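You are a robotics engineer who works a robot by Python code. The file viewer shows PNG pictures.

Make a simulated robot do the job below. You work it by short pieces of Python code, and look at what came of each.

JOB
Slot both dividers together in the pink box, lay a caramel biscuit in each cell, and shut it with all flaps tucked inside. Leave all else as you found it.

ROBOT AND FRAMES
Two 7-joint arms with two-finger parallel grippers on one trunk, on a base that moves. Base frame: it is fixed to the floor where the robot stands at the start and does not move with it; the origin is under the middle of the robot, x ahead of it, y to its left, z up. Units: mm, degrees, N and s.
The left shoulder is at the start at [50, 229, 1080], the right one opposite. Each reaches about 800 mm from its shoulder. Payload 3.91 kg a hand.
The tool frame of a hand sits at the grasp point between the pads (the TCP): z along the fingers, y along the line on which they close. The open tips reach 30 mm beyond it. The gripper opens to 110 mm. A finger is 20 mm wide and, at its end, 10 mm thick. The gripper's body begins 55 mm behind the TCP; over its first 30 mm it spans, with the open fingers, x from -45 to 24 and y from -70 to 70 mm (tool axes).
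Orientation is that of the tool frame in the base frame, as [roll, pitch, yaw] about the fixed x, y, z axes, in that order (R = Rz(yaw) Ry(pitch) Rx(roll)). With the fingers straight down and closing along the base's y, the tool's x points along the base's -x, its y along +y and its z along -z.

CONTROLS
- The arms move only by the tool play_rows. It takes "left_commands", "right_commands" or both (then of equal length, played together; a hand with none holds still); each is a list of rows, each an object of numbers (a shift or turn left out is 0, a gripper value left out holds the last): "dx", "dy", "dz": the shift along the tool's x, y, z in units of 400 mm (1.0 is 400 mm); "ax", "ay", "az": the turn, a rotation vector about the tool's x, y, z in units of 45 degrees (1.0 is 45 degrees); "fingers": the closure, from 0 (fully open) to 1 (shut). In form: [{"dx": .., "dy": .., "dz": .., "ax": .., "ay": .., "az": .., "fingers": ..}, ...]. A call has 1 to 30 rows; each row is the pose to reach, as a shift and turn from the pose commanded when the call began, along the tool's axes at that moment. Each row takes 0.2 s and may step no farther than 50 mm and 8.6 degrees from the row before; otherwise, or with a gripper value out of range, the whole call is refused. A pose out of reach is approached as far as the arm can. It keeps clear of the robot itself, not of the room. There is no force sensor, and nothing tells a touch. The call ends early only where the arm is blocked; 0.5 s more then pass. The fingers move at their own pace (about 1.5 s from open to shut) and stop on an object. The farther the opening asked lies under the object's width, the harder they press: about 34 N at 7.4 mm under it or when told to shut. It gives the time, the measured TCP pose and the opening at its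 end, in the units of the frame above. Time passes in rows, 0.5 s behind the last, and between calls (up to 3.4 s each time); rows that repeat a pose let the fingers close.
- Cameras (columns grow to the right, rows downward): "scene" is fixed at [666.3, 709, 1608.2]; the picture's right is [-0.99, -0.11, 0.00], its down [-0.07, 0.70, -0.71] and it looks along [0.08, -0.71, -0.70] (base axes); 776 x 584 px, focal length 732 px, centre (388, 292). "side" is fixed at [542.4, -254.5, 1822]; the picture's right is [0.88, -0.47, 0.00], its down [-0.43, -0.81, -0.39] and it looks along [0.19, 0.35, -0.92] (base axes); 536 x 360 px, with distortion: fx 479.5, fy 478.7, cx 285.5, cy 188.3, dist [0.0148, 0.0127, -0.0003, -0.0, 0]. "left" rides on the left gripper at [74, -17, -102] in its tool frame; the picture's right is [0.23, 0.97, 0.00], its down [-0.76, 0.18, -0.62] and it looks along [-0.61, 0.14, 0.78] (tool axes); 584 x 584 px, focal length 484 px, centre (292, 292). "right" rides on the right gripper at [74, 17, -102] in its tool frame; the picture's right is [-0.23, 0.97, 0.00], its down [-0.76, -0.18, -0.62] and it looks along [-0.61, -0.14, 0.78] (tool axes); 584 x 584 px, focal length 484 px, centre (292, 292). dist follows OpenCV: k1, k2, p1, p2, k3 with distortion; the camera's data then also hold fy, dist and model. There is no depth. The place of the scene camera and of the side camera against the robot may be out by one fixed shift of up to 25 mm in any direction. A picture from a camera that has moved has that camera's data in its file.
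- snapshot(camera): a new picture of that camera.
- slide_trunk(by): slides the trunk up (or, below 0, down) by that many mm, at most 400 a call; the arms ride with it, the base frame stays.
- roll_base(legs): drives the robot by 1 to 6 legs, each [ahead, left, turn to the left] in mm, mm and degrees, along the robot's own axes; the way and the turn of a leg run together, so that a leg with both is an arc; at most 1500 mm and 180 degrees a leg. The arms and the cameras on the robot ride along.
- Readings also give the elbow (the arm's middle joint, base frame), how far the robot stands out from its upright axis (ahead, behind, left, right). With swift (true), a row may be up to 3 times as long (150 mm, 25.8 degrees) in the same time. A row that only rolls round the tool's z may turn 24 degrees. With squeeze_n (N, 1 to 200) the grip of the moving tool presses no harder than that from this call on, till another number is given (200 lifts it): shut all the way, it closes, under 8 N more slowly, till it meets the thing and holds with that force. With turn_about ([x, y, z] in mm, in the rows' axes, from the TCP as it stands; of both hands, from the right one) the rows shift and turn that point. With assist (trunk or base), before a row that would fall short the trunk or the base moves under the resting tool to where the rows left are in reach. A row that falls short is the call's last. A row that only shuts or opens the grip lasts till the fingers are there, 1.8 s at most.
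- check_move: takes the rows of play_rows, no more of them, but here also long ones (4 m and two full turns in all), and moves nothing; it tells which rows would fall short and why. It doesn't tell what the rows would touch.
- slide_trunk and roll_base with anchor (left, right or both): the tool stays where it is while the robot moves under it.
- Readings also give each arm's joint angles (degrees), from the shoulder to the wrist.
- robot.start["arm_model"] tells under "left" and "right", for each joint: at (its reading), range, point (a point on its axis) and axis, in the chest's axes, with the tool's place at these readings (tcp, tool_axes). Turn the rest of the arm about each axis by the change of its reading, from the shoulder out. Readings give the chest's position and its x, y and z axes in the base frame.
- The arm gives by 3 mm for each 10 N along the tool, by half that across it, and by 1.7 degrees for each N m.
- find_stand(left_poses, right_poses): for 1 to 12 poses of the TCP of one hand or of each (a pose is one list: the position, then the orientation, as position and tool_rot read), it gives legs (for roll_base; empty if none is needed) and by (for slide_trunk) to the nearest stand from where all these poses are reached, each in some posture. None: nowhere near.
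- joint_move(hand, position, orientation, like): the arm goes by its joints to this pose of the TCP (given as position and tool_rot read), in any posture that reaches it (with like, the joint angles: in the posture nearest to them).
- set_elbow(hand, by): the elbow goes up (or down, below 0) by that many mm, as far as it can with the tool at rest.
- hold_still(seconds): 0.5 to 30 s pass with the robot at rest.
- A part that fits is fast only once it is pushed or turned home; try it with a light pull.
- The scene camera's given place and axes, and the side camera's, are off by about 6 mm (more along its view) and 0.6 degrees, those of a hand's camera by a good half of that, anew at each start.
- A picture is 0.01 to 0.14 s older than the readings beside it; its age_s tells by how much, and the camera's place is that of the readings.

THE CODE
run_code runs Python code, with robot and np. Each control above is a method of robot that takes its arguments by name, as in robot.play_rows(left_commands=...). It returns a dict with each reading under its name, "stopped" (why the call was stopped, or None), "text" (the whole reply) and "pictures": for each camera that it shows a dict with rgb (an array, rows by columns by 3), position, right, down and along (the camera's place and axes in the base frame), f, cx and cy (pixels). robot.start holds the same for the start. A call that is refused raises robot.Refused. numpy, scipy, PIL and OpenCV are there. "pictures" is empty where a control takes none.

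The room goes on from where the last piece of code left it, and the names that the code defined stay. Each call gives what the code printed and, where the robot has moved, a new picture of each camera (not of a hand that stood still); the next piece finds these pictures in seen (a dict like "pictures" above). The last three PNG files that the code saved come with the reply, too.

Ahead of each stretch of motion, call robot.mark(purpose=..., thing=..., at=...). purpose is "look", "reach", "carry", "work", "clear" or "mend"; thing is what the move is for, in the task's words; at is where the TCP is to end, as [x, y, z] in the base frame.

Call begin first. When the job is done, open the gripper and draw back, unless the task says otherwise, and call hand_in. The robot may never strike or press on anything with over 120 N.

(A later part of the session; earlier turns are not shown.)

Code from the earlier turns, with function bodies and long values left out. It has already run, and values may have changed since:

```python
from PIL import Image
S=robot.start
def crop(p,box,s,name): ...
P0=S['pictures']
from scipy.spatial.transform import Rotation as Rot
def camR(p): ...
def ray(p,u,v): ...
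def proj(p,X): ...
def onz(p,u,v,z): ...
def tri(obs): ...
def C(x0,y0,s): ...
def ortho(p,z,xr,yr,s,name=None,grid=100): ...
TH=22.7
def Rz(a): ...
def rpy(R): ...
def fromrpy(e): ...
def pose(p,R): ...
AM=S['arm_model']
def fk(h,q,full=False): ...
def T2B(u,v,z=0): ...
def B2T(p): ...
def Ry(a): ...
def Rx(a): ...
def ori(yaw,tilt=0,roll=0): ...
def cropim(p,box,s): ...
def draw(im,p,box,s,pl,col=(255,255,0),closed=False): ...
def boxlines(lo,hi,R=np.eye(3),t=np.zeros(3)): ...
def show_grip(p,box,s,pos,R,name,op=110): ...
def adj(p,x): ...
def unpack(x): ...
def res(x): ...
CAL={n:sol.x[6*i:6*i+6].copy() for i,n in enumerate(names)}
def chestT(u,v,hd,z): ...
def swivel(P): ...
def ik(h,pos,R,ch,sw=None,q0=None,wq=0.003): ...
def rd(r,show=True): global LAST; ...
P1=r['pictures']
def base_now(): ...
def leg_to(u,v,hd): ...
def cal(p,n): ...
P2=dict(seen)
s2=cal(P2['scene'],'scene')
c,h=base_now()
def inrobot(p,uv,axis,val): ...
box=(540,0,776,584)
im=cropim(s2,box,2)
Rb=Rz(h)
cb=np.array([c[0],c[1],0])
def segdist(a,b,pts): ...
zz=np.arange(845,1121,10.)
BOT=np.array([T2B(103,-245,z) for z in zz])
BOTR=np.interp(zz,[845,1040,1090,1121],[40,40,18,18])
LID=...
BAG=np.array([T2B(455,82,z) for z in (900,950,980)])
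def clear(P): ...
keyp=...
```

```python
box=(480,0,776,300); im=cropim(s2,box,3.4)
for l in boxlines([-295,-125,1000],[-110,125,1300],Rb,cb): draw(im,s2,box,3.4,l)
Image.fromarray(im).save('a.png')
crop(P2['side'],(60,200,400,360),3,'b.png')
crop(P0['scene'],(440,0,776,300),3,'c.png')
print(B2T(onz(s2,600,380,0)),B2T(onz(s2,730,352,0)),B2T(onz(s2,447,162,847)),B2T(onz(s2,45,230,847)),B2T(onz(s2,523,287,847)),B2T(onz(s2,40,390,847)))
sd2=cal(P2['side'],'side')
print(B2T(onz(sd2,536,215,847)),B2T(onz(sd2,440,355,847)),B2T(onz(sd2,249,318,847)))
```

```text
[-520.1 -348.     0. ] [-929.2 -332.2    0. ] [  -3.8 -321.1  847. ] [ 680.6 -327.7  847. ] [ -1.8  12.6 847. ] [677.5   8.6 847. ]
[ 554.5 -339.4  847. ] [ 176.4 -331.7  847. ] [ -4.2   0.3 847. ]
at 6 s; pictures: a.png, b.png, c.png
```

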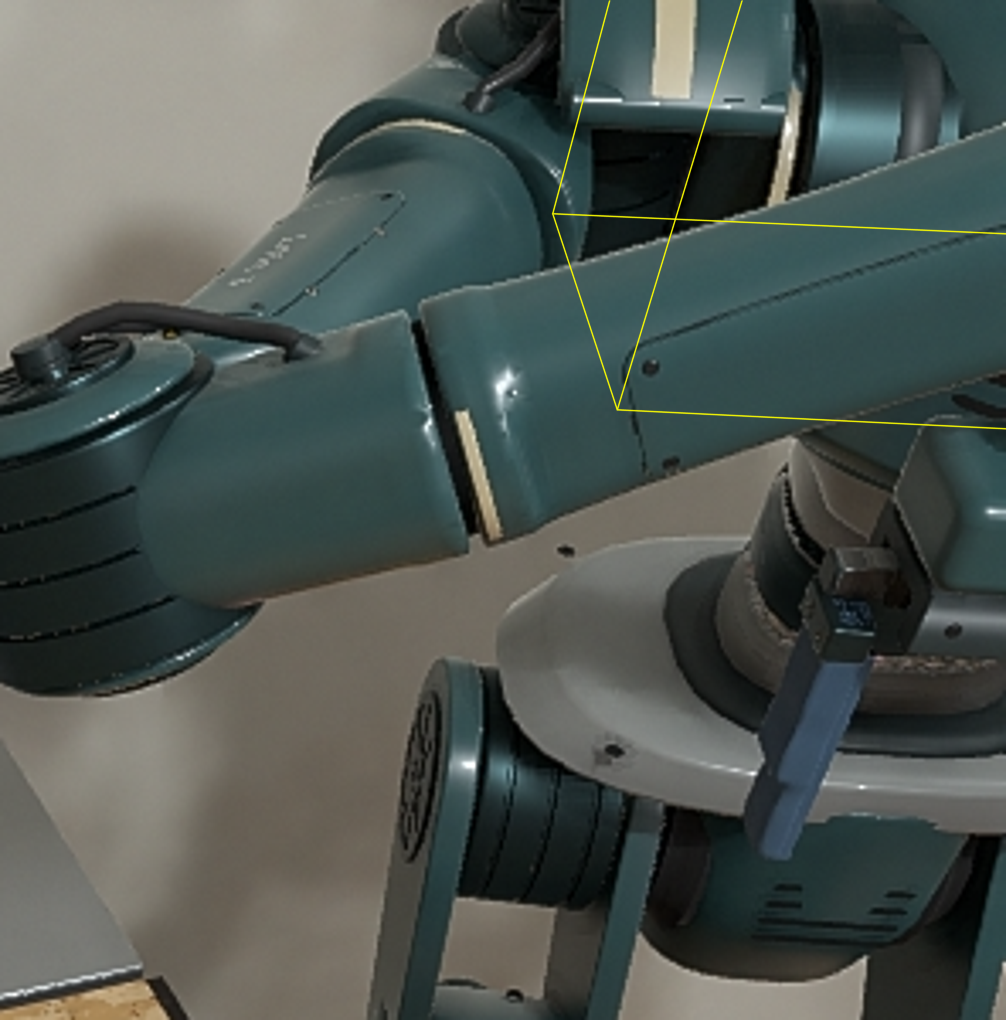

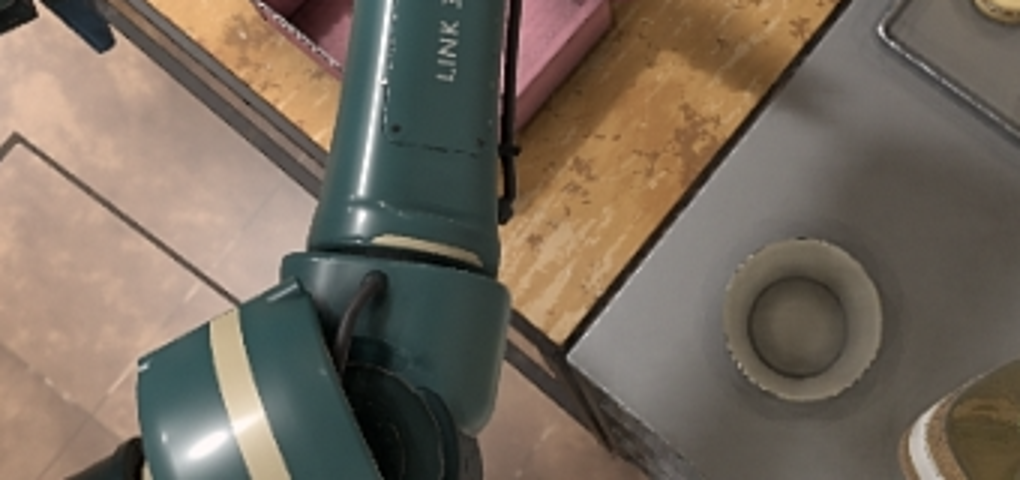

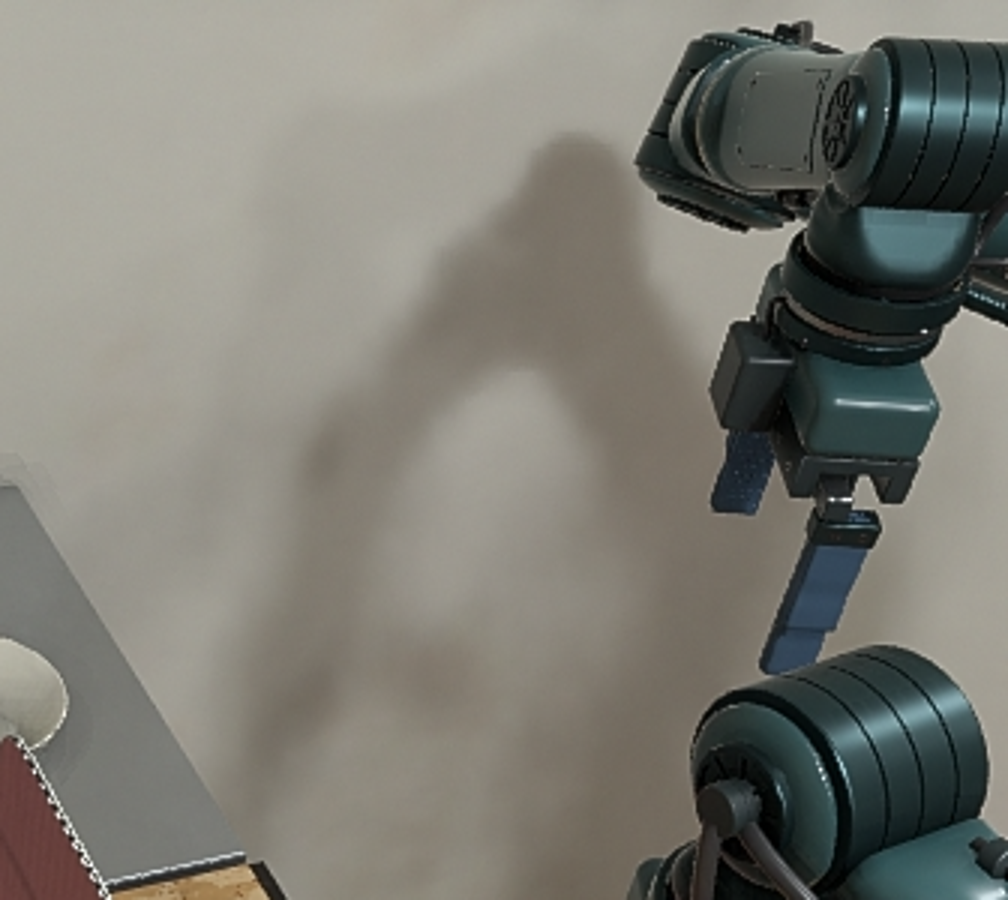

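```python
from scipy.spatial.transform import Slerp
from scipy.ndimage import gaussian_filter1d
CMD={}
def sync(h):
    c=np.array(LAST['chest position']); cR=np.array(LAST['chest axes']).T
    p,R=fk(h,LAST[h+'_joint angles']); pf=cR@p+c
    CMD[h]=[(2*np.array(LAST[h+'_position'])+pf)/3,fromrpy(LAST[h+'_tool_rot'])]
FING={'left':0.,'right':0.}
def clos(op): return float(np.clip(1-op/110.,0,1))
def path(h,wps,v=40,w=7,blend=25,ease=2,n=None,start=None):
    """wps: list of (pos,R or None,opening or None); returns list of (pos,R,closure)"""
    p0,R0=CMD[h] if start is None else start[:2]; Ps=[p0];Rs=[R0];Fs=[FING[h] if start is None else start[2]]
    for wp in wps:
        wp=list(wp)+[None]*(3-len(wp))
        Ps.append(np.array(wp[0],float) if wp[0] is not None else Ps[-1]);Rs.append(Rs[-1] if wp[1] is None else wp[1]);Fs.append(Fs[-1] if wp[2] is None else clos(wp[2]))
    vs=v if hasattr(v,'__len__') else [v]*len(wps)
    T=[0]
    for i in range(1,len(Ps)):
        T.append(T[-1]+max(np.linalg.norm(Ps[i]-Ps[i-1])/vs[i-1],np.degrees(Rot.from_matrix(Rs[i]@Rs[i-1].T).magnitude())/w,0.05))
    T=np.array(T); dt=0.02; pad=ease
    t=np.arange(-pad,T[-1]+pad+dt,dt); tc=np.clip(t,0,T[-1])
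    P=np.stack([np.interp(tc,T,np.array(Ps)[:,k]) for k in range(3)],1); F=np.interp(tc,T,Fs)
    Q=Slerp(T,Rot.from_matrix(np.array(Rs)))(tc).as_quat()
    for i in range(1,len(Q)):
        if Q[i]@Q[i-1]<0: Q[i]*=-1
    if ease>0:
        k=int(ease/dt)|1; ker=np.ones(k)/k
        sm=lambda A: np.stack([np.convolve(np.pad(A[:,j],k//2,mode='edge'),ker,'valid') for j in range(A.shape[1])],1)
        P=sm(P);Q=sm(Q)
    tot=T[-1]+ease; N=n or int(np.ceil(tot-1e-6)); ts=-ease/2+tot*np.arange(1,N+1)/N
    idx=np.clip(np.round((ts+pad)/dt).astype(int),0,len(t)-1)
    out=[(P[i],Rot.from_quat(Q[i]).as_matrix(),float(F[i])) for i in idx]
    out[-1]=(Ps[-1],Rs[-1],Fs[-1]); return out
def torows(h,pl):
    p0,R0=CMD[h]; rows=[]
    for p,R,f in pl:
        d=R0.T@(p-p0)/400; a=np.degrees(Rot.from_matrix(R0.T@R).as_rotvec())/45
        rows.append(dict(dx=float(d[0]),dy=float(d[1]),dz=float(d[2]),ax=float(a[0]),ay=float(a[1]),az=float(a[2]),fingers=float(np.clip(f,0,1))))
    return rows
def play(show=True,**kw):
    opts={k:kw.pop(k) for k in list(kw) if k not in('left','right')}
    N=len(next(iter(kw.values())))
    for i in range(0,N,30):
        r=robot.play_rows(**{h+'_commands':torows(h,pl[i:i+30]) for h,pl in kw.items()},**opts)
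        rd(r,show and i+30>=N or bool(r['stopped']))
        if r['stopped']:
            print(r['text'])
            for h in kw: sync(h); FING[h]=kw[h][min(i+29,N-1)][2]
            return r
        for h,pl in kw.items():
            p,R,f=pl[min(i+29,N-1)]; CMD[h]=[p.copy(),R.copy()]; FING[h]=f
    if show:
        for h in kw: print(h,'meas-cmd',Rz(-TH)@(np.array(r[h+'_position'])-CMD[h][0]),np.degrees(Rot.from_matrix(fromrpy(r[h+'_tool_rot'])@CMD[h][1].T).as_rotvec()))
    return r
def chk(**kw):
    print(robot.check_move(**{h+'_commands':torows(h,pl if len(pl)<=30 else pl[1::2]) for h,pl in kw.items()})['text'])
def drive(u,v,hd,**kw):
    r=rd(robot.roll_base(legs=[leg_to(u,v,hd)],**kw)); sync('left');sync('right'); return r
def armnow(h='right'):
    c=np.array(LAST['chest position']); cR=np.array(LAST['chest axes']).T
    _,_,P,_=fk(h,LAST[h+'_joint angles'],True); Pw=P@cR.T+c
    print('shoulder',B2T(Pw[1]).round(0),'wrist',B2T(Pw[5]).round(0),'swivel',round(swivel(P)),'d',round(np.linalg.norm(P[5]-P[1])),'clear bottle,lid,bag,wall',clear(Pw))
drive(-324,70,70); armnow()
pl=path('right',[(T2B(60,200,1160),ori(35,0),60)])
chk(right=pl); print(len(pl))
r=play(right=pl); armnow()
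```

```text
t 7.6 stopped None
left T [-381.9  546.8 1120.5] rot [-180.0, 0.1, -87.1] op 109.9 q [82.8, 46.6, -59.6, 107.4, 92.8, -115.4, 60.1] elb [-645.  477. 1181.]
right T [ -90.4  335.  1150.1] rot [-180.0, 0.0, -87.2] op 110.1 q [89.7, 36.0, -59.6, 122.6, -72.7, 115.2, -89.6] elb [ 158.  225. 1209.]
base T [-320.4   68.9] 70.1 chest [-323.4   70.7 1198.4] out [474.0, 295.0, 514.0, 467.0]
shoulder [ -91.   40. 1198.] wrist [ -91.  336. 1340.] swivel -17 d 328 clear bottle,lid,bag,wall [282.  48. 266. 496.]
every row is in reach
8
t 9.6 stopped None
left T [-382.   546.9 1120.7] rot [-180.0, 0.1, -87.1] op 109.9 q [82.5, 46.8, -59.7, 107.6, 92.6, -115.1, 60.0] elb [-648.  478. 1183.]
right T [  61.   198.4 1160.4] rot [-180.0, 0.2, -122.2] op 59.7 q [100.7, 84.8, -63.2, 136.3, -60.6, 114.2, -86.9] elb [ 215.  -26. 1219.]
base T [-320.2   69.1] 70.1 chest [-323.1   70.6 1201.5] out [474.0, 295.0, 515.0, 600.0]
right meas-cmd [ 1.  -1.6  0.4] [ 0.2 -0.1  0.1]
shoulder [ -91.   40. 1202.] wrist [  59.  199. 1350.] swivel -16 d 264 clear bottle,lid,bag,wall [178. 137. 219. 244.]
at 10 s; pictures: scene, right, left, side
```

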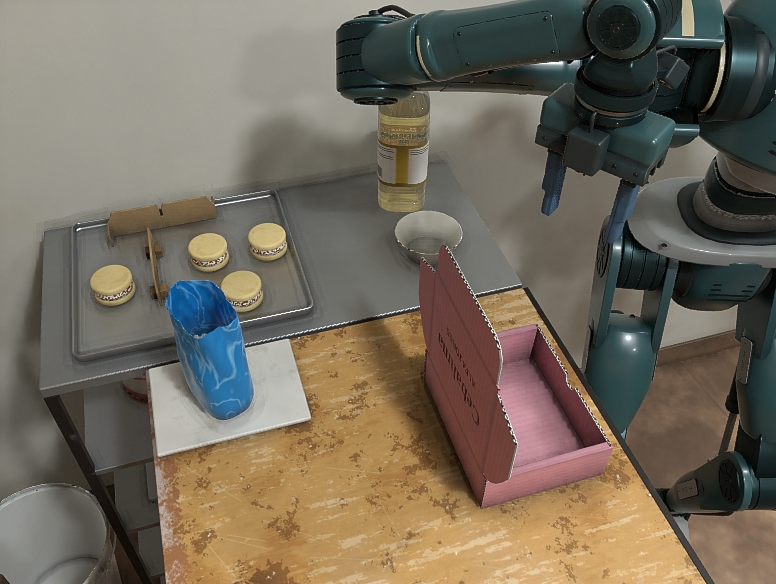

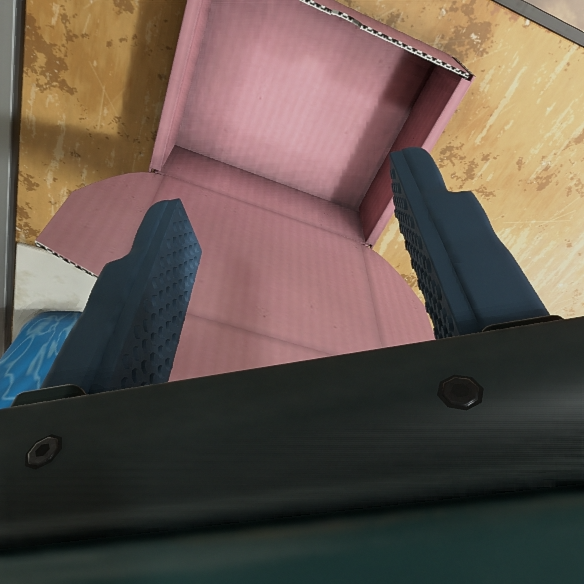

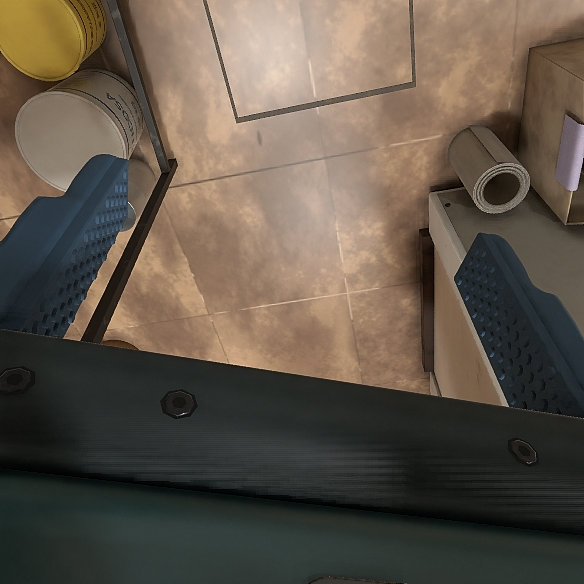

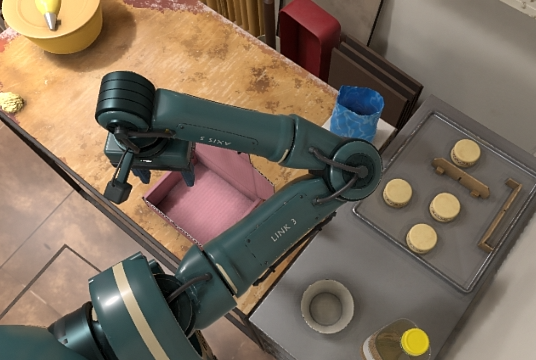

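```python
P3=dict(seen); L3=LAST; C3=[x.copy() for x in CMD['right']]
def jac(h,q):
    p,R,P,A=fk(h,q,True); return p,R,P,np.vstack([np.cross(A,p-P).T/1000,A.T*0.3])
def simik(h,q,pl,ch,W=None,sub=3,pref=None,kp=0):
    cp,cR=ch; q=np.array(q,float); lo,hi=np.array(AM[h]['range']).T; out=[]; W=np.ones(7) if W is None else np.array(W,float)
    pc,Rc=fk(h,q)
    for p,R,f in pl:
        pt=cR.T@(p-cp); Rt=cR.T@R; rv=Rot.from_matrix(Rt@Rc.T).as_rotvec()
        for s in range(1,sub+1):
            pp=pc+(pt-pc)*s/sub; RR=Rot.from_rotvec(rv*s/sub).as_matrix()@Rc
            for it in range(4):
                p1,R1,P,J=jac(h,q); e=np.concatenate([(pp-p1)/1000,Rot.from_matrix(RR@R1.T).as_rotvec()*0.3])
                w=W.copy()
                for _ in range(3):
                    Jp=(w[:,None]*J.T)@np.linalg.inv(J@(w[:,None]*J.T)+1e-5*np.eye(6)); dq=Jp@e
                    if pref is not None and it==0: dq+=(np.eye(7)-Jp@J)@(np.radians(pref-q)*kp*(w>0))
                    bad=((q+np.degrees(dq)>hi)&(dq>0))|((q+np.degrees(dq)<lo)&(dq<0))
                    if not bad.any(): break
                    w[bad]=0
                q=np.clip(q+np.degrees(dq),lo-.3,hi+.3)
        pc,Rc=pt,Rt; p1,R1,P,_=fk(h,q,True); out.append((q.copy(),P@cR.T+cp,np.linalg.norm(p1-pt),swivel(P)))
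    return out
def chest(): return np.array(LAST['chest position']),np.array(LAST['chest axes']).T
o=simik('right',[89.7,36,-59.6,122.6,-72.7,115.2,-89.6],pl,chest())
for q,P,e,s in o: print(q,round(e,1),round(s))
def preview(h,pl,ch=None,q=None,**kw):
    o=simik(h,LAST[h+'_joint angles'] if q is None else q,pl,ch or chest(),**kw)
    for (q,P,e,s),(p,R,f) in zip(o,pl): print(B2T(p).round(0),q.round(0),'err',round(e,1),'sw',round(s),'d',round(np.linalg.norm(P[5]-P[1])),B2T(P[3]).round(0),clear(P))
    return o
pl2=path('right',[(T2B(330,130,1170),ori(15,5),40),(T2B(480,-80,1130),ori(0,12),30),(T2B(470,-240,1020),ori(-6,22),30),(T2B(480,-276,890),ori(-6,25),30)])
preview('right',pl2);
```

```text
[ 89.2  37.7 -59.3 124.  -72.5 115.  -88.6] 0.0 -17
[ 89.2  42.5 -58.1 126.7 -70.5 115.  -86.1] 0.0 -17
[ 89.2  49.9 -56.3 130.3 -67.5 115.  -83.4] 0.0 -17
[ 89.2  58.3 -54.4 133.1 -64.8 115.  -82. ] 0.0 -17
[ 89.2  67.  -52.9 135.  -62.7 115.  -82.2] 0.0 -17
[ 89.5  75.9 -52.2 136.  -61.3 115.  -83.8] 0.0 -17
[ 90.3  82.  -52.7 136.1 -60.9 115.  -85.6] 0.0 -17
[ 91.1  84.1 -53.4 136.1 -60.8 115.  -86.3] 0.0 -17
[  69.  198. 1160.] [100.  86. -63. 135. -62. 115. -89.] err 0.0 sw -17 d 269 [ 211.  -32. 1217.] [170. 142. 222. 236.]
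[  98.  190. 1161.] [ 170.   89. -134.  132.  -65.  115.  -94.] err 6.3 sw -16 d 283 [ 206.  -50. 1217.] [154. 152. 231. 218.]
[ 136.  180. 1163.] [ 170.   89. -137.  127.  -70.  115.  -98.] err 30.5 sw -16 d 308 [ 207.  -49. 1217.] [154. 148. 230. 219.]
[ 175.  170. 1164.] [ 170.   89. -140.  120.  -75.  115. -103.] err 50.5 sw -16 d 340 [ 207.  -49. 1216.] [154. 144. 229. 219.]
[ 212.  160. 1166.] [ 170.   89. -142.  112.  -81.  115. -110.] err 64.3 sw -17 d 375 [ 207.  -49. 1214.] [153. 143. 228. 219.]
[ 251.  150. 1167.] [ 170.   90. -143.  102.  -87.  115. -118.] err 71.1 sw -18 d 414 [ 207.  -49. 1212.] [152. 146. 227. 219.]
[ 289.  141. 1168.] [ 170.   90. -142.   93.  -92.  115. -126.] err 70.1 sw -20 d 450 [ 207.  -49. 1210.] [151. 152. 226. 219.]
[ 324.  126. 1168.] [ 170.   91. -141.   84.  -98.  115. -134.] err 67.4 sw -23 d 480 [ 207.  -50. 1207.] [149. 151. 225. 218.]
[ 351.  100. 1164.] [ 170.   93. -139.   77. -104.  115. -142.] err 70.4 sw -27 d 503 [ 206.  -52. 1198.] [144. 148. 219. 216.]
[ 374.   68. 1158.] [ 170.   95. -134.   70. -113.  115. -150.] err 73.7 sw -34 d 521 [ 204.  -56. 1184.] [136. 145. 207. 212.]
[ 397.   37. 1152.] [ 170.   98. -127.   65. -123.  115. -158.] err 69.6 sw -42 d 535 [ 202.  -59. 1171.] [128. 138. 199. 209.]
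[ 420.    4. 1146.] [  75.  116.  -60.   81.  -90.   98. -148.] err 13.6 sw -8 d 491 [ 138. -166. 1243.] [ 65. 235. 256. 102.]
[ 442.  -27. 1140.] [  73.  114.  -60.   71.  -93.   97. -155.] err 0.0 sw -8 d 519 [ 149. -154. 1243.] [ 73. 229. 252. 114.]
[ 464.  -59. 1133.] [  73.  113.  -61.   63.  -94.   94. -160.] err 0.0 sw -8 d 540 [ 151. -151. 1242.] [ 75. 227. 254. 117.]
[ 476.  -91. 1121.] [  74.  114.  -64.   59.  -94.   91. -164.] err 0.0 sw -7 d 551 [ 148. -155. 1239.] [ 70. 229. 254. 113.]
[ 477. -124. 1100.] [  78.  117.  -71.   59.  -93.   85. -165.] err 0.0 sw -4 d 551 [ 136. -170. 1234.] [ 55. 235. 252.  98.]
[ 475. -156. 1078.] [  81.  120.  -78.   59.  -92.   80. -167.] err 0.0 sw -2 d 550 [ 123. -184. 1227.] [ 39. 241. 252.  84.]
[ 473. -189. 1055.] [  85.  123.  -84.   59.  -92.   75. -170.] err 0.0 sw -1 d 552 [ 112. -195. 1217.] [ 24. 244. 256.  73.]
[ 471. -220. 1032.] [  92.  125.  -88.   57.  -96.   72. -172.] err 3.7 sw -3 d 556 [ 103. -203. 1198.] [  3. 246. 264.  65.]
[ 472. -243. 1002.] [  98.  127.  -92.   54. -101.   68. -172.] err 22.8 sw -6 d 562 [  94. -209. 1177.] [-18. 246. 274.  59.]
[ 474. -255.  966.] [  91.  128. -100.   52.  -93.   55. -172.] err 46.1 sw 8 d 566 [  90. -213. 1194.] [ -3. 250. 281.  55.]
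[ 477. -265.  928.] [  91.  125. -113.   54.  -82.   47. -172.] err 15.2 sw 20 d 562 [ 103. -203. 1190.] [ -4. 245. 232.  65.]
[ 479. -273.  899.] [  91.  125. -117.   55.  -82.   44. -172.] err 26.9 sw 23 d 560 [ 102. -204. 1189.] [ -5. 245. 230.  64.]
[ 480. -276.  890.] [  91.  125. -117.   55.  -82.   44. -172.] err 33.4 sw 24 d 560 [ 102. -204. 1189.] [ -5. 245. 229.  64.]
at 10 s; pictures: none, as the robot has not moved
```

```python
FL=Rz(180)
def jpath(h,q1,q0=None,n=12,ch=None):
    cp,cR=ch or chest(); q0=np.array(LAST[h+'_joint angles'] if q0 is None else q0,float)
    for s in np.linspace(0,1,n+1):
        q=q0+(q1-q0)*s; p,R,P,_=fk(h,q,True); Pw=P@cR.T+cp
        print(B2T(cR@p+cp).round(0),'z-axis',(Rz(-TH)@cR@R[:,2]).round(2),'elb',B2T(Pw[3]).round(0),'wr',B2T(Pw[5]).round(0),clear(Pw))
np.set_printoptions(precision=2,suppress=True,linewidth=200)
for sw in (30,50,70):
  for p,R in [(T2B(470,-255,990),ori(-8,25,3)@FL),(T2B(490,-276,897),ori(-8,25,3)@FL)]:
    q,e,P,s=ik('right',p,R,chest(),sw,[85,120,-115,55,-85,50,0]); print(sw,q.round(0),round(e,1),round(s),B2T(P[3]).round(0),B2T(P[5]).round(0),clear(P))
q1,e,P,s=ik('right',T2B(470,-255,990),ori(-8,25,3)@FL,chest(),55,[85,120,-115,55,-85,50,0])
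jpath('right',q1)
```

```text
30 [  74.  125. -106.   53.  -61.   48.   -2.] 0.0 30 [ 104. -199. 1240.] [ 389. -254. 1162.] [ 43. 249. 272.  69.]
30 [ 107.  113. -137.   24.  -52.   48.  -20.] 0.0 30 [ 148. -154. 1155.] [ 409. -275. 1069.] [ 19. 208. 247. 114.]
50 [  60.  122. -112.   53.  -37.   42.  -10.] 0.0 50 [ 119. -178. 1271.] [ 389. -254. 1162.] [ 81. 247. 272.  90.]
50 [ 103.  111. -147.   24.  -36.   46.  -23.] 0.0 44 [ 153. -150. 1163.] [ 409. -275. 1069.] [ 28. 207. 246. 118.]
70 [  44.  119. -116.   53.  -10.   38.  -23.] 0.0 69 [ 139. -149. 1291.] [ 389. -254. 1162.] [114. 240. 272. 119.]
70 [ 102.  111. -147.   24.  -36.   46.  -23.] 0.2 45 [ 152. -150. 1164.] [ 409. -274. 1069.] [ 28. 208. 246. 118.]
[  60.  199. 1160.] z-axis [ 0.  0. -1.] elb [ 213.  -24. 1219.] wr [  59.  199. 1350.] [178. 137. 219. 244.]
[  69.  213. 1147.] z-axis [-0.2  -0.02 -0.98] elb [ 210.  -38. 1213.] wr [ 108.  218. 1333.] [162. 136. 222. 230.]
[  86.  227. 1131.] z-axis [-0.38 -0.   -0.92] elb [ 206.  -53. 1209.] wr [ 158.  227. 1307.] [147. 124. 227. 215.]
[ 112.  238. 1111.] z-axis [-0.51  0.07 -0.86] elb [ 201.  -68. 1207.] wr [ 209.  225. 1274.] [132. 109. 235. 200.]
[ 147.  242. 1085.] z-axis [-0.58  0.17 -0.8 ] elb [ 195.  -83. 1206.] wr [ 257.  210. 1236.] [117.  96. 216. 185.]
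[ 190.  236. 1055.] z-axis [-0.59  0.29 -0.76] elb [ 188.  -97. 1209.] wr [ 301.  181. 1199.] [104.  91. 169. 171.]
[ 239.  215. 1021.] z-axis [-0.53  0.4  -0.75] elb [ 180. -111. 1213.] wr [ 339.  139. 1163.] [ 93. 103. 109. 157.]
[291. 176. 988.] z-axis [-0.42  0.48 -0.77] elb [ 172. -125. 1219.] wr [ 370.   85. 1134.] [ 83. 132.  61. 143.]
[342. 119. 958.] z-axis [-0.26  0.51 -0.82] elb [ 163. -137. 1227.] wr [ 392.   22. 1114.] [ 77. 166.  45. 131.]
[388.  43. 939.] z-axis [-0.09  0.47 -0.88] elb [ 154. -148. 1237.] wr [ 405.  -47. 1105.] [ 74. 200.  72. 120.]
[427. -48. 935.] z-axis [ 0.1   0.37 -0.92] elb [ 144. -158. 1249.] wr [ 408. -118. 1110.] [ 75. 233. 128. 110.]
[ 455. -150.  950.] z-axis [ 0.28  0.2  -0.94] elb [ 134. -165. 1262.] wr [ 403. -189. 1129.] [ 80. 239. 198. 103.]
[ 470. -255.  990.] z-axis [ 0.43 -0.01 -0.91] elb [ 124. -172. 1277.] wr [ 389. -254. 1162.] [ 89. 245. 272.  96.]
at 10 s; pictures: none, as the robot has not moved
```

```python
pA,RA=T2B(470,-130,1130),ori(-20,10)@FL
for sw in (-5,10):
    q1,e,P,s=ik('right',pA,RA,chest(),sw,[80,115,-62,55,-90,95,10]); print(q1.round(0),e,s)
    jpath('right',q1,n=8)
pl2=path('right',[(T2B(330,130,1165),ori(90,0),40),(T2B(480,-80,1130),ori(-35,8)@FL,30),(T2B(470,-240,1020),ori(-8,22)@FL,30),(T2B(490,-276,897),ori(-8,25,3)@FL,30)])
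print(len(pl2)); chk(right=pl2)
```

```text
[ 69. 114. -61.  52. -94.  94.  30.] 7.893317337794183e-05 -5.026107662741422
[  60.  199. 1160.] z-axis [ 0.  0. -1.] elb [ 213.  -24. 1219.] wr [  59.  199. 1350.] [178. 137. 219. 244.]
[ 107.  220. 1166.] z-axis [-0.09  0.06 -0.99] elb [ 209.  -42. 1214.] wr [ 124.  209. 1355.] [159. 145. 225. 226.]
[ 167.  228. 1165.] z-axis [-0.13  0.12 -0.98] elb [ 203.  -60. 1211.] wr [ 192.  205. 1352.] [141. 149. 233. 208.]
[ 234.  217. 1157.] z-axis [-0.13  0.17 -0.98] elb [ 196.  -79. 1211.] wr [ 259.  185. 1342.] [124. 158. 245. 189.]
[ 303.  185. 1145.] z-axis [-0.09  0.2  -0.98] elb [ 188.  -96. 1214.] wr [ 320.  148. 1330.] [108. 173. 243. 172.]
[ 366.  132. 1133.] z-axis [-0.03  0.19 -0.98] elb [ 179. -112. 1219.] wr [ 372.   96. 1319.] [ 95. 197. 227. 156.]
[ 419.   59. 1123.] z-axis [ 0.04  0.14 -0.99] elb [ 170. -128. 1227.] wr [ 410.   32. 1311.] [ 86. 211. 222. 140.]
[ 455.  -30. 1122.] z-axis [ 0.11  0.06 -0.99] elb [ 159. -141. 1238.] wr [ 433.  -41. 1310.] [ 80. 221. 237. 127.]
[ 470. -130. 1130.] z-axis [ 0.16 -0.06 -0.98] elb [ 148. -153. 1250.] wr [ 439. -119. 1317.] [ 80. 231. 276. 115.]
[ 56. 117. -63.  52. -81.  87.  30.] 7.883118738109368e-05 9.888320533816753
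[  60.  199. 1160.] z-axis [ 0.  0. -1.] elb [ 213.  -24. 1219.] wr [  59.  199. 1350.] [178. 137. 219. 244.]
[ 102.  218. 1159.] z-axis [-0.13  0.03 -0.99] elb [ 208.  -44. 1213.] wr [ 127.  212. 1347.] [157. 143. 225. 224.]
[ 157.  225. 1150.] z-axis [-0.21  0.08 -0.97] elb [ 202.  -64. 1211.] wr [ 197.  210. 1335.] [137. 143. 235. 204.]
[ 221.  215. 1135.] z-axis [-0.24  0.14 -0.96] elb [ 194.  -83. 1213.] wr [ 266.  189. 1317.] [120. 148. 249. 185.]
[ 288.  184. 1117.] z-axis [-0.21  0.18 -0.96] elb [ 185. -102. 1219.] wr [ 328.  150. 1300.] [105. 164. 226. 166.]
[ 352.  131. 1102.] z-axis [-0.14  0.19 -0.97] elb [ 175. -118. 1229.] wr [ 379.   96. 1287.] [ 95. 191. 201. 150.]
[ 407.   58. 1095.] z-axis [-0.05  0.15 -0.99] elb [ 165. -132. 1243.] wr [ 416.   29. 1283.] [ 92. 218. 195. 136.]
[ 448.  -31. 1103.] z-axis [ 0.06  0.07 -1.  ] elb [ 154. -143. 1260.] wr [ 436.  -45. 1293.] [ 95. 228. 223. 125.]
[ 470. -130. 1130.] z-axis [ 0.16 -0.06 -0.98] elb [ 142. -150. 1280.] wr [ 439. -119. 1317.] [104. 237. 278. 118.]
26
right hand would fall short: row 2, 3, 4, 5, 6, 7, 8, 9, 10, 11, 12, 13, 14, 15, 16, 17, 18, 19, 20, 21, 22, 23, 24, 25, 26 (row 2: joint 6 at its end (1 is at the shoulder); short by 7.0 mm and 1.0 degrees; another posture of the arm reaches the last pose; with assist the robot looks for a place from which the rows are in reach)
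at 10 s; pictures: scene, side
```

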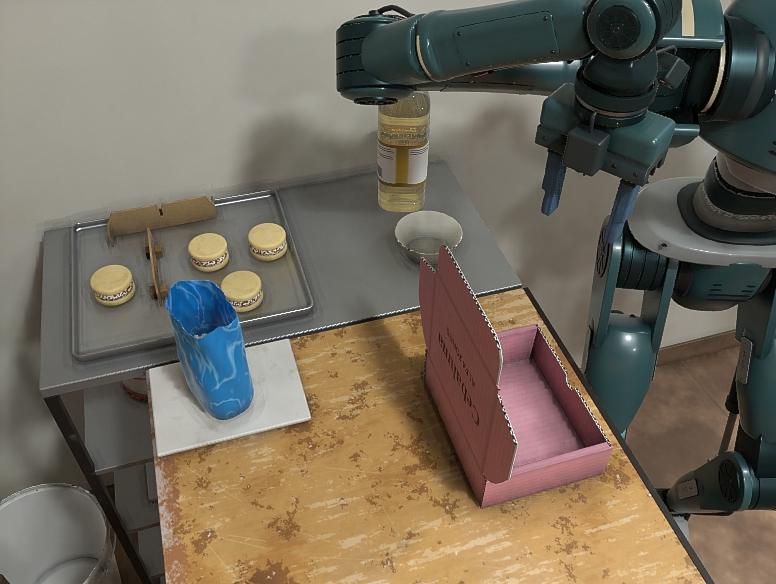

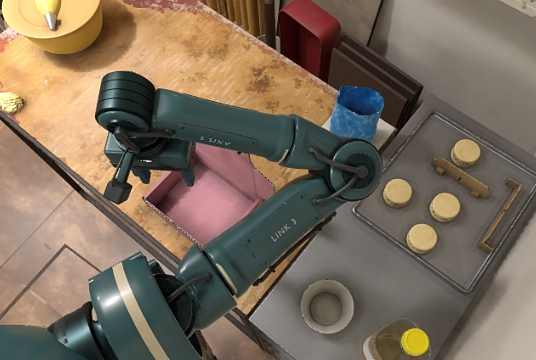

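```python
def jmove(h,p,R,q):
    r=rd(robot.joint_move(hand=h,position=[float(x) for x in p],orientation=[float(x) for x in rpy(R)],like=[float(x) for x in q]))
    if r['stopped']: print(r['text']); sync(h)
    else: CMD[h]=[np.array(p,float),R.copy()]
    print('meas-cmd',Rz(-TH)@(np.array(r[h+'_position'])-CMD[h][0]),np.degrees(Rot.from_matrix(fromrpy(r[h+'_tool_rot'])@CMD[h][1].T).as_rotvec()))
    return r
pA,RA=T2B(465,-165,1105),ori(-18,10)@FL
q1,e,P,s=ik('right',pA,RA,chest(),0,[80,115,-62,55,-90,95,10]); print(q1.round(0),e,s)
jpath('right',q1,n=8)
r=jmove('right',pA,RA,q1); armnow()
```

```text
[ 72. 117. -70.  52. -90.  89.  24.] 6.020991612001004e-05 -0.040012414011534346
[  60.  199. 1160.] z-axis [ 0.  0. -1.] elb [ 213.  -24. 1219.] wr [  59.  199. 1350.] [178. 137. 219. 244.]
[ 106.  220. 1163.] z-axis [-0.11  0.05 -0.99] elb [ 208.  -44. 1213.] wr [ 126.  210. 1352.] [157. 145. 225. 224.]
[ 166.  227. 1159.] z-axis [-0.16  0.12 -0.98] elb [ 202.  -64. 1210.] wr [ 197.  205. 1345.] [137. 147. 235. 204.]
[ 234.  215. 1147.] z-axis [-0.17  0.18 -0.97] elb [ 194.  -84. 1210.] wr [ 266.  181. 1331.] [118. 155. 248. 184.]
[ 304.  181. 1130.] z-axis [-0.13  0.21 -0.97] elb [ 185. -103. 1212.] wr [ 328.  140. 1314.] [100. 171. 233. 165.]
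[ 368.  123. 1114.] z-axis [-0.06  0.21 -0.98] elb [ 174. -122. 1217.] wr [ 380.   82. 1299.] [ 86. 197. 211. 146.]
[ 420.   43. 1101.] z-axis [ 0.02  0.17 -0.99] elb [ 163. -138. 1225.] wr [ 416.   11. 1288.] [ 74. 216. 203. 130.]
[ 454.  -55. 1097.] z-axis [ 0.1   0.08 -0.99] elb [ 150. -154. 1235.] wr [ 434.  -70. 1285.] [ 68. 227. 226. 114.]
[ 465. -165. 1105.] z-axis [ 0.17 -0.05 -0.98] elb [ 137. -167. 1248.] wr [ 434. -155. 1292.] [ 67. 237. 277. 101.]
t 12.6 stopped None
left T [-381.73  546.87 1120.7 ] rot [-180.0, 0.1, -87.1] op 109.9 q [82.8, 46.6, -59.6, 107.3, 92.8, -115.5, 60.1] elb [-645.  479. 1180.]
right T [ 465.35 -163.77 1105.7 ] rot [-179.9, -10.0, 4.7] op 59.7 q [71.3, 117.4, -68.8, 51.5, -90.1, 89.6, 23.9] elb [ 134. -167. 1244.]
base T [-320.23   69.13] 70.1 chest [-322.73   70.4  1198.4 ] out [474.0, 295.0, 514.0, 901.0]
meas-cmd [0.35 1.23 0.7 ] [0.1  0.01 0.02]
shoulder [ -90.   40. 1198.] wrist [ 433. -156. 1293.] swivel 0 d 567 clear bottle,lid,bag,wall [ 66. 236. 278. 101.]
at 13 s; pictures: scene, right, side
```

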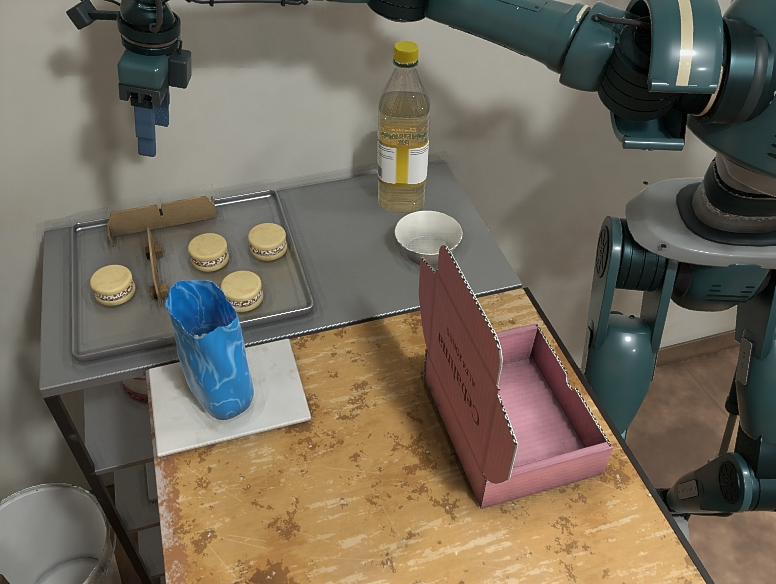

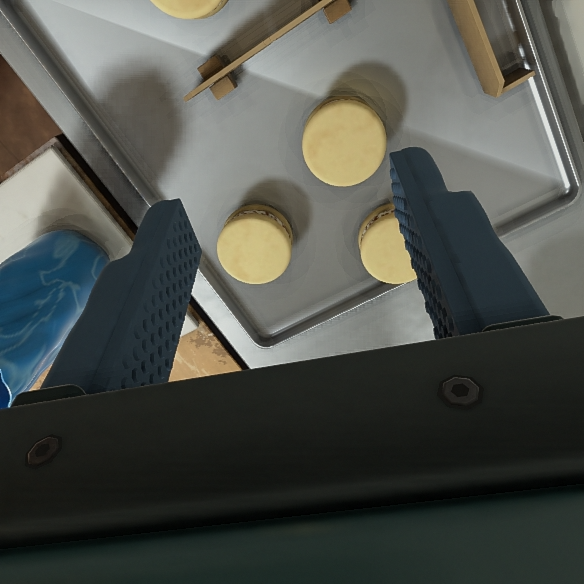

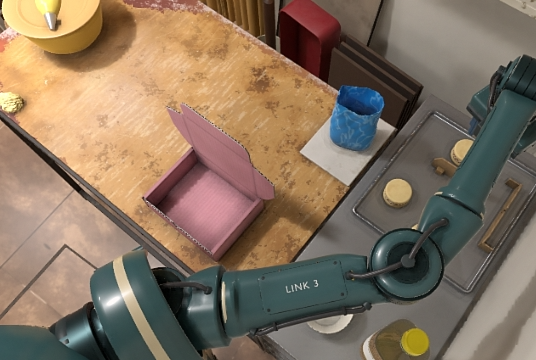

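```python
SH={}
def keep(name):
    SH[name]=dict(pics=dict(seen),last=LAST,cmd={h:[x.copy() for x in CMD[h]] for h in CMD}); return SH[name]
keep('A')
SH['P3']=dict(pics=P3,last=L3,cmd={'right':C3})
for nm,pp,ll in [('0',P0,S),('P3',P3,L3),('A',seen,LAST)]:
    for h in ('right','left'):
        if h in pp:
            R=fromrpy(ll[h+'_tool_rot']); print(nm,h,R.T@(pp[h]['position']-np.array(ll[h+'_position'])),np.array2string((camR(pp[h])@R).ravel(),precision=4))
pl=path('right',[(T2B(482,-250,1010),ori(-8,24,2)@FL,30)],v=30)
chk(right=pl); preview('right',pl)
r=play(right=pl); armnow()
```

```text
0 right [  76.     17.98 -101.87] [-0.2276  0.9737  0.0024 -0.7619 -0.1766 -0.6232 -0.6064 -0.1437  0.7821]
0 left [  73.7  -16.8 -101.4] [ 0.2268  0.9739 -0.0001 -0.7614  0.1773 -0.6236 -0.6073  0.1415  0.7818]
P3 right [  74.84   17.88 -102.26] [-0.2275  0.9738  0.0004 -0.7623 -0.1778 -0.6223 -0.6059 -0.1419  0.7828]
P3 left [  74.62  -17.84 -101.43] [ 0.2251  0.9743  0.     -0.7632  0.1763 -0.6216 -0.6056  0.1399  0.7834]
A right [  74.64   18.77 -101.21] [-0.226   0.9741 -0.0018 -0.7622 -0.178  -0.6224 -0.6066 -0.1393  0.7827]
A left [  74.62  -17.74 -101.43] [ 0.2249  0.9744 -0.0001 -0.7633  0.1761 -0.6215 -0.6056  0.1399  0.7834]
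every row is in reach
[ 466. -169. 1100.] [ 72. 118. -70.  52. -90.  88.  23.] err 0.0 sw 0 d 566 [ 135. -170. 1244.] [ 63. 236. 276.  98.]
[ 468. -181. 1087.] [ 75. 119. -74.  53. -90.  84.  21.] err 0.0 sw 1 d 564 [ 129. -177. 1238.] [ 53. 238. 273.  91.]
[ 472. -199. 1067.] [ 79. 121. -80.  53. -90.  79.  17.] err 0.0 sw 1 d 563 [ 122. -185. 1228.] [ 39. 241. 270.  83.]
[ 475. -217. 1047.] [ 84. 122. -85.  53. -90.  74.  13.] err 0.0 sw 2 d 564 [ 115. -192. 1217.] [ 25. 242. 269.  76.]
[ 479. -234. 1028.] [ 88. 123. -89.  51. -90.  69.   8.] err 0.0 sw 1 d 567 [ 111. -197. 1204.] [ 12. 243. 271.  71.]
[ 481. -246. 1015.] [ 91. 124. -92.  50. -89.  65.   4.] err 0.0 sw 1 d 570 [ 108. -199. 1195.] [  2. 243. 273.  69.]
[ 482. -250. 1010.] [ 92. 124. -93.  49. -89.  64.   2.] err 0.0 sw 1 d 571 [ 108. -200. 1192.] [ -1. 242. 274.  68.]
t 14.4 stopped None
left T [-381.73  546.87 1120.7 ] rot [-180.0, 0.1, -87.1] op 109.9 q [83.0, 46.5, -59.5, 107.3, 93.0, -115.6, 60.1] elb [-645.  482. 1179.]
right T [ 483.83 -250.19 1009.8 ] rot [-177.9, -24.0, 14.6] op 29.9 q [91.6, 123.8, -92.6, 48.3, -88.7, 64.4, 2.0] elb [ 108. -199. 1192.]
base T [-320.23   69.13] 70.1 chest [-322.84   71.96 1196.8 ] out [474.0, 295.0, 514.0, 916.0]
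right meas-cmd [ 1.83 -0.19 -0.2 ] [ 0.09  0.02 -0.06]
shoulder [ -90.   41. 1197.] wrist [ 406. -245. 1184.] swivel 1 d 573 clear bottle,lid,bag,wall [  1. 240. 273.  71.]
at 14 s; pictures: scene, right, side
```

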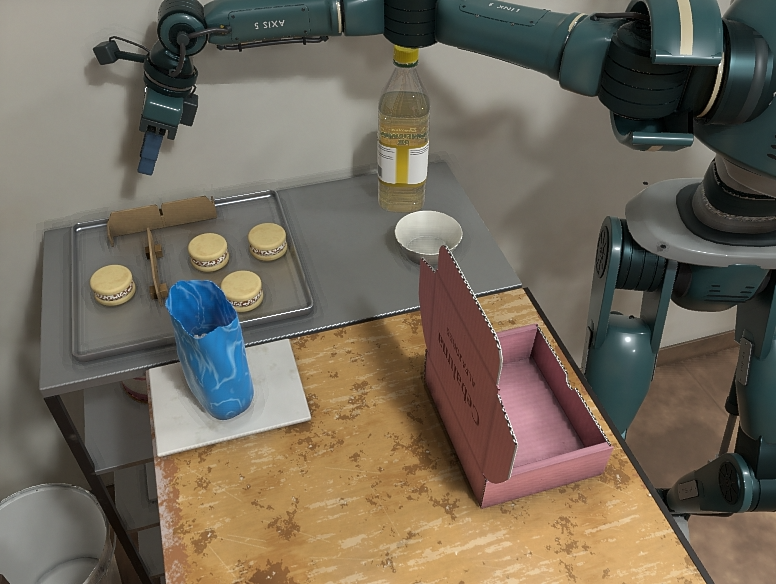

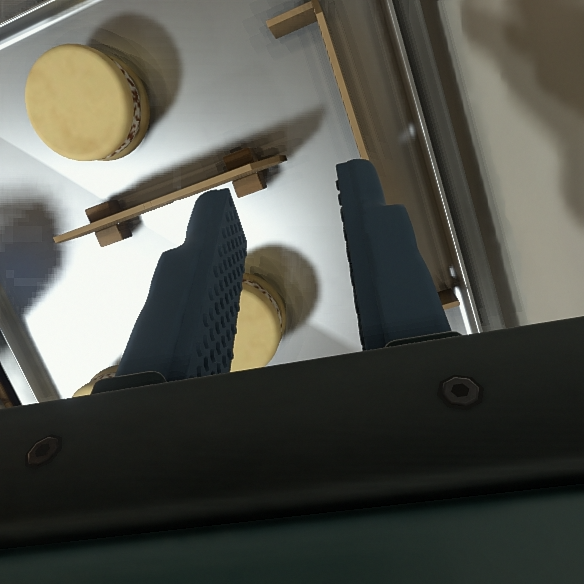

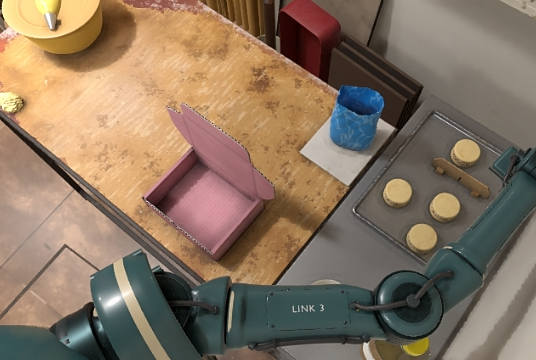

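```python
keep('B')
def sbs(ims,name): Image.fromarray(np.hstack(ims)).save(name)
sbs([cropim(P0['scene'],(360,20,450,220),5),cropim(seen['scene'],(360,20,450,220),5)],'a.png')
crop(seen['right'],(230,0,490,340),3.2,'b.png')
crop(SH['A']['pics']['right'],(150,0,584,220),2.6,'c.png')
```

```text
at 14 s; pictures: a.png, b.png, c.png
```

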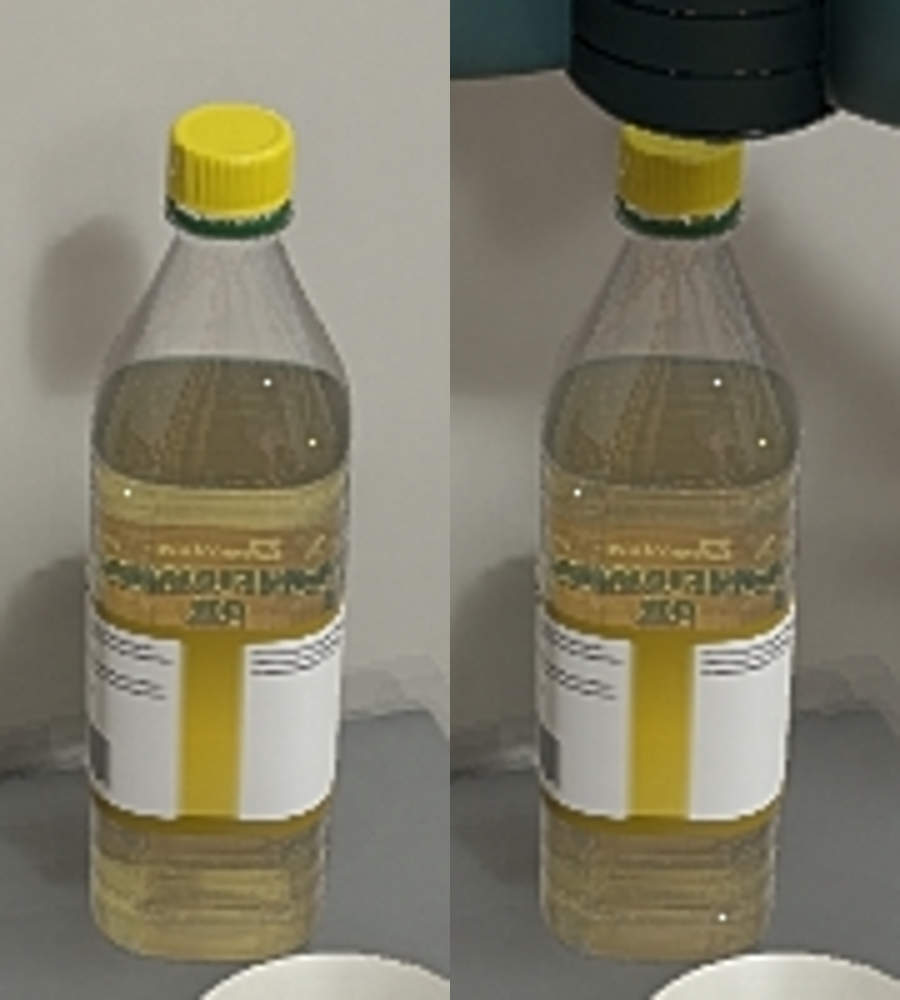

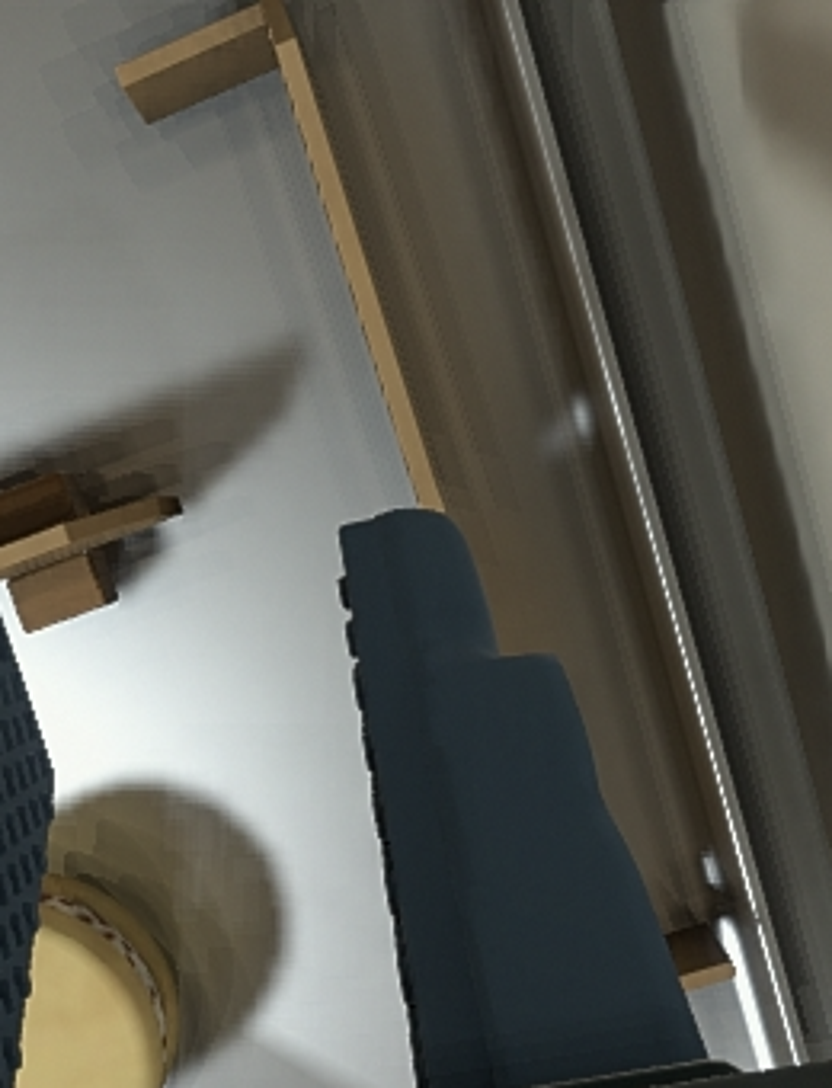

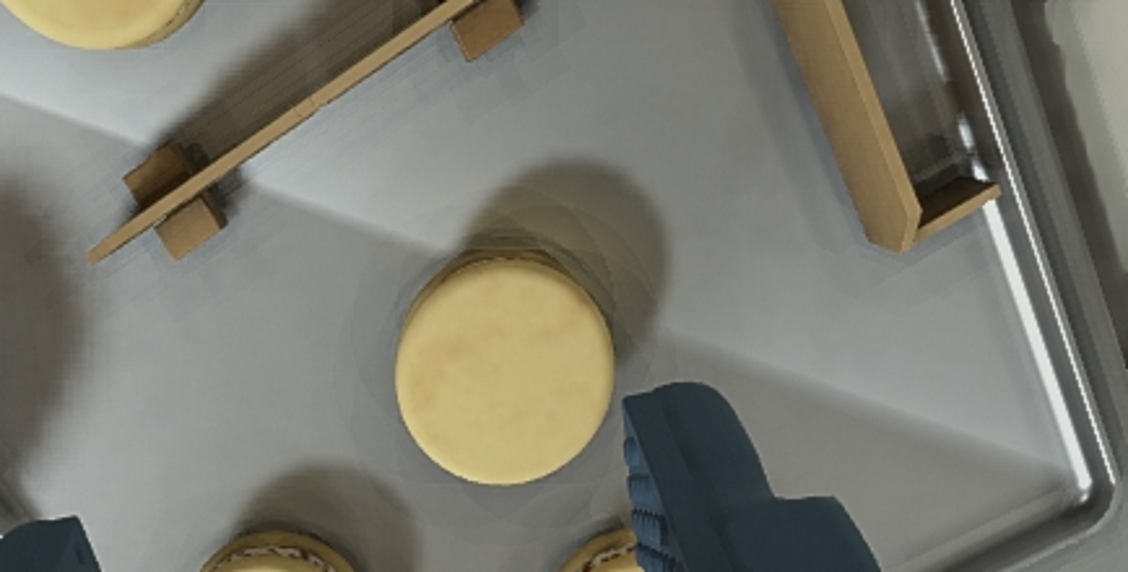

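```python
crop(SH['B']['pics']['right'],(10,20,310,270),3.6,'a.png')
crop(SH['P3']['pics']['right'],(20,0,500,300),2.4,'b.png')
crop(P1['left'] if 'left' in P1 else P0['left'],(0,60,400,400),2.8,'c.png'); print(P1.keys())
```

```text
dict_keys([])
at 14 s; pictures: a.png, b.png, c.png
```

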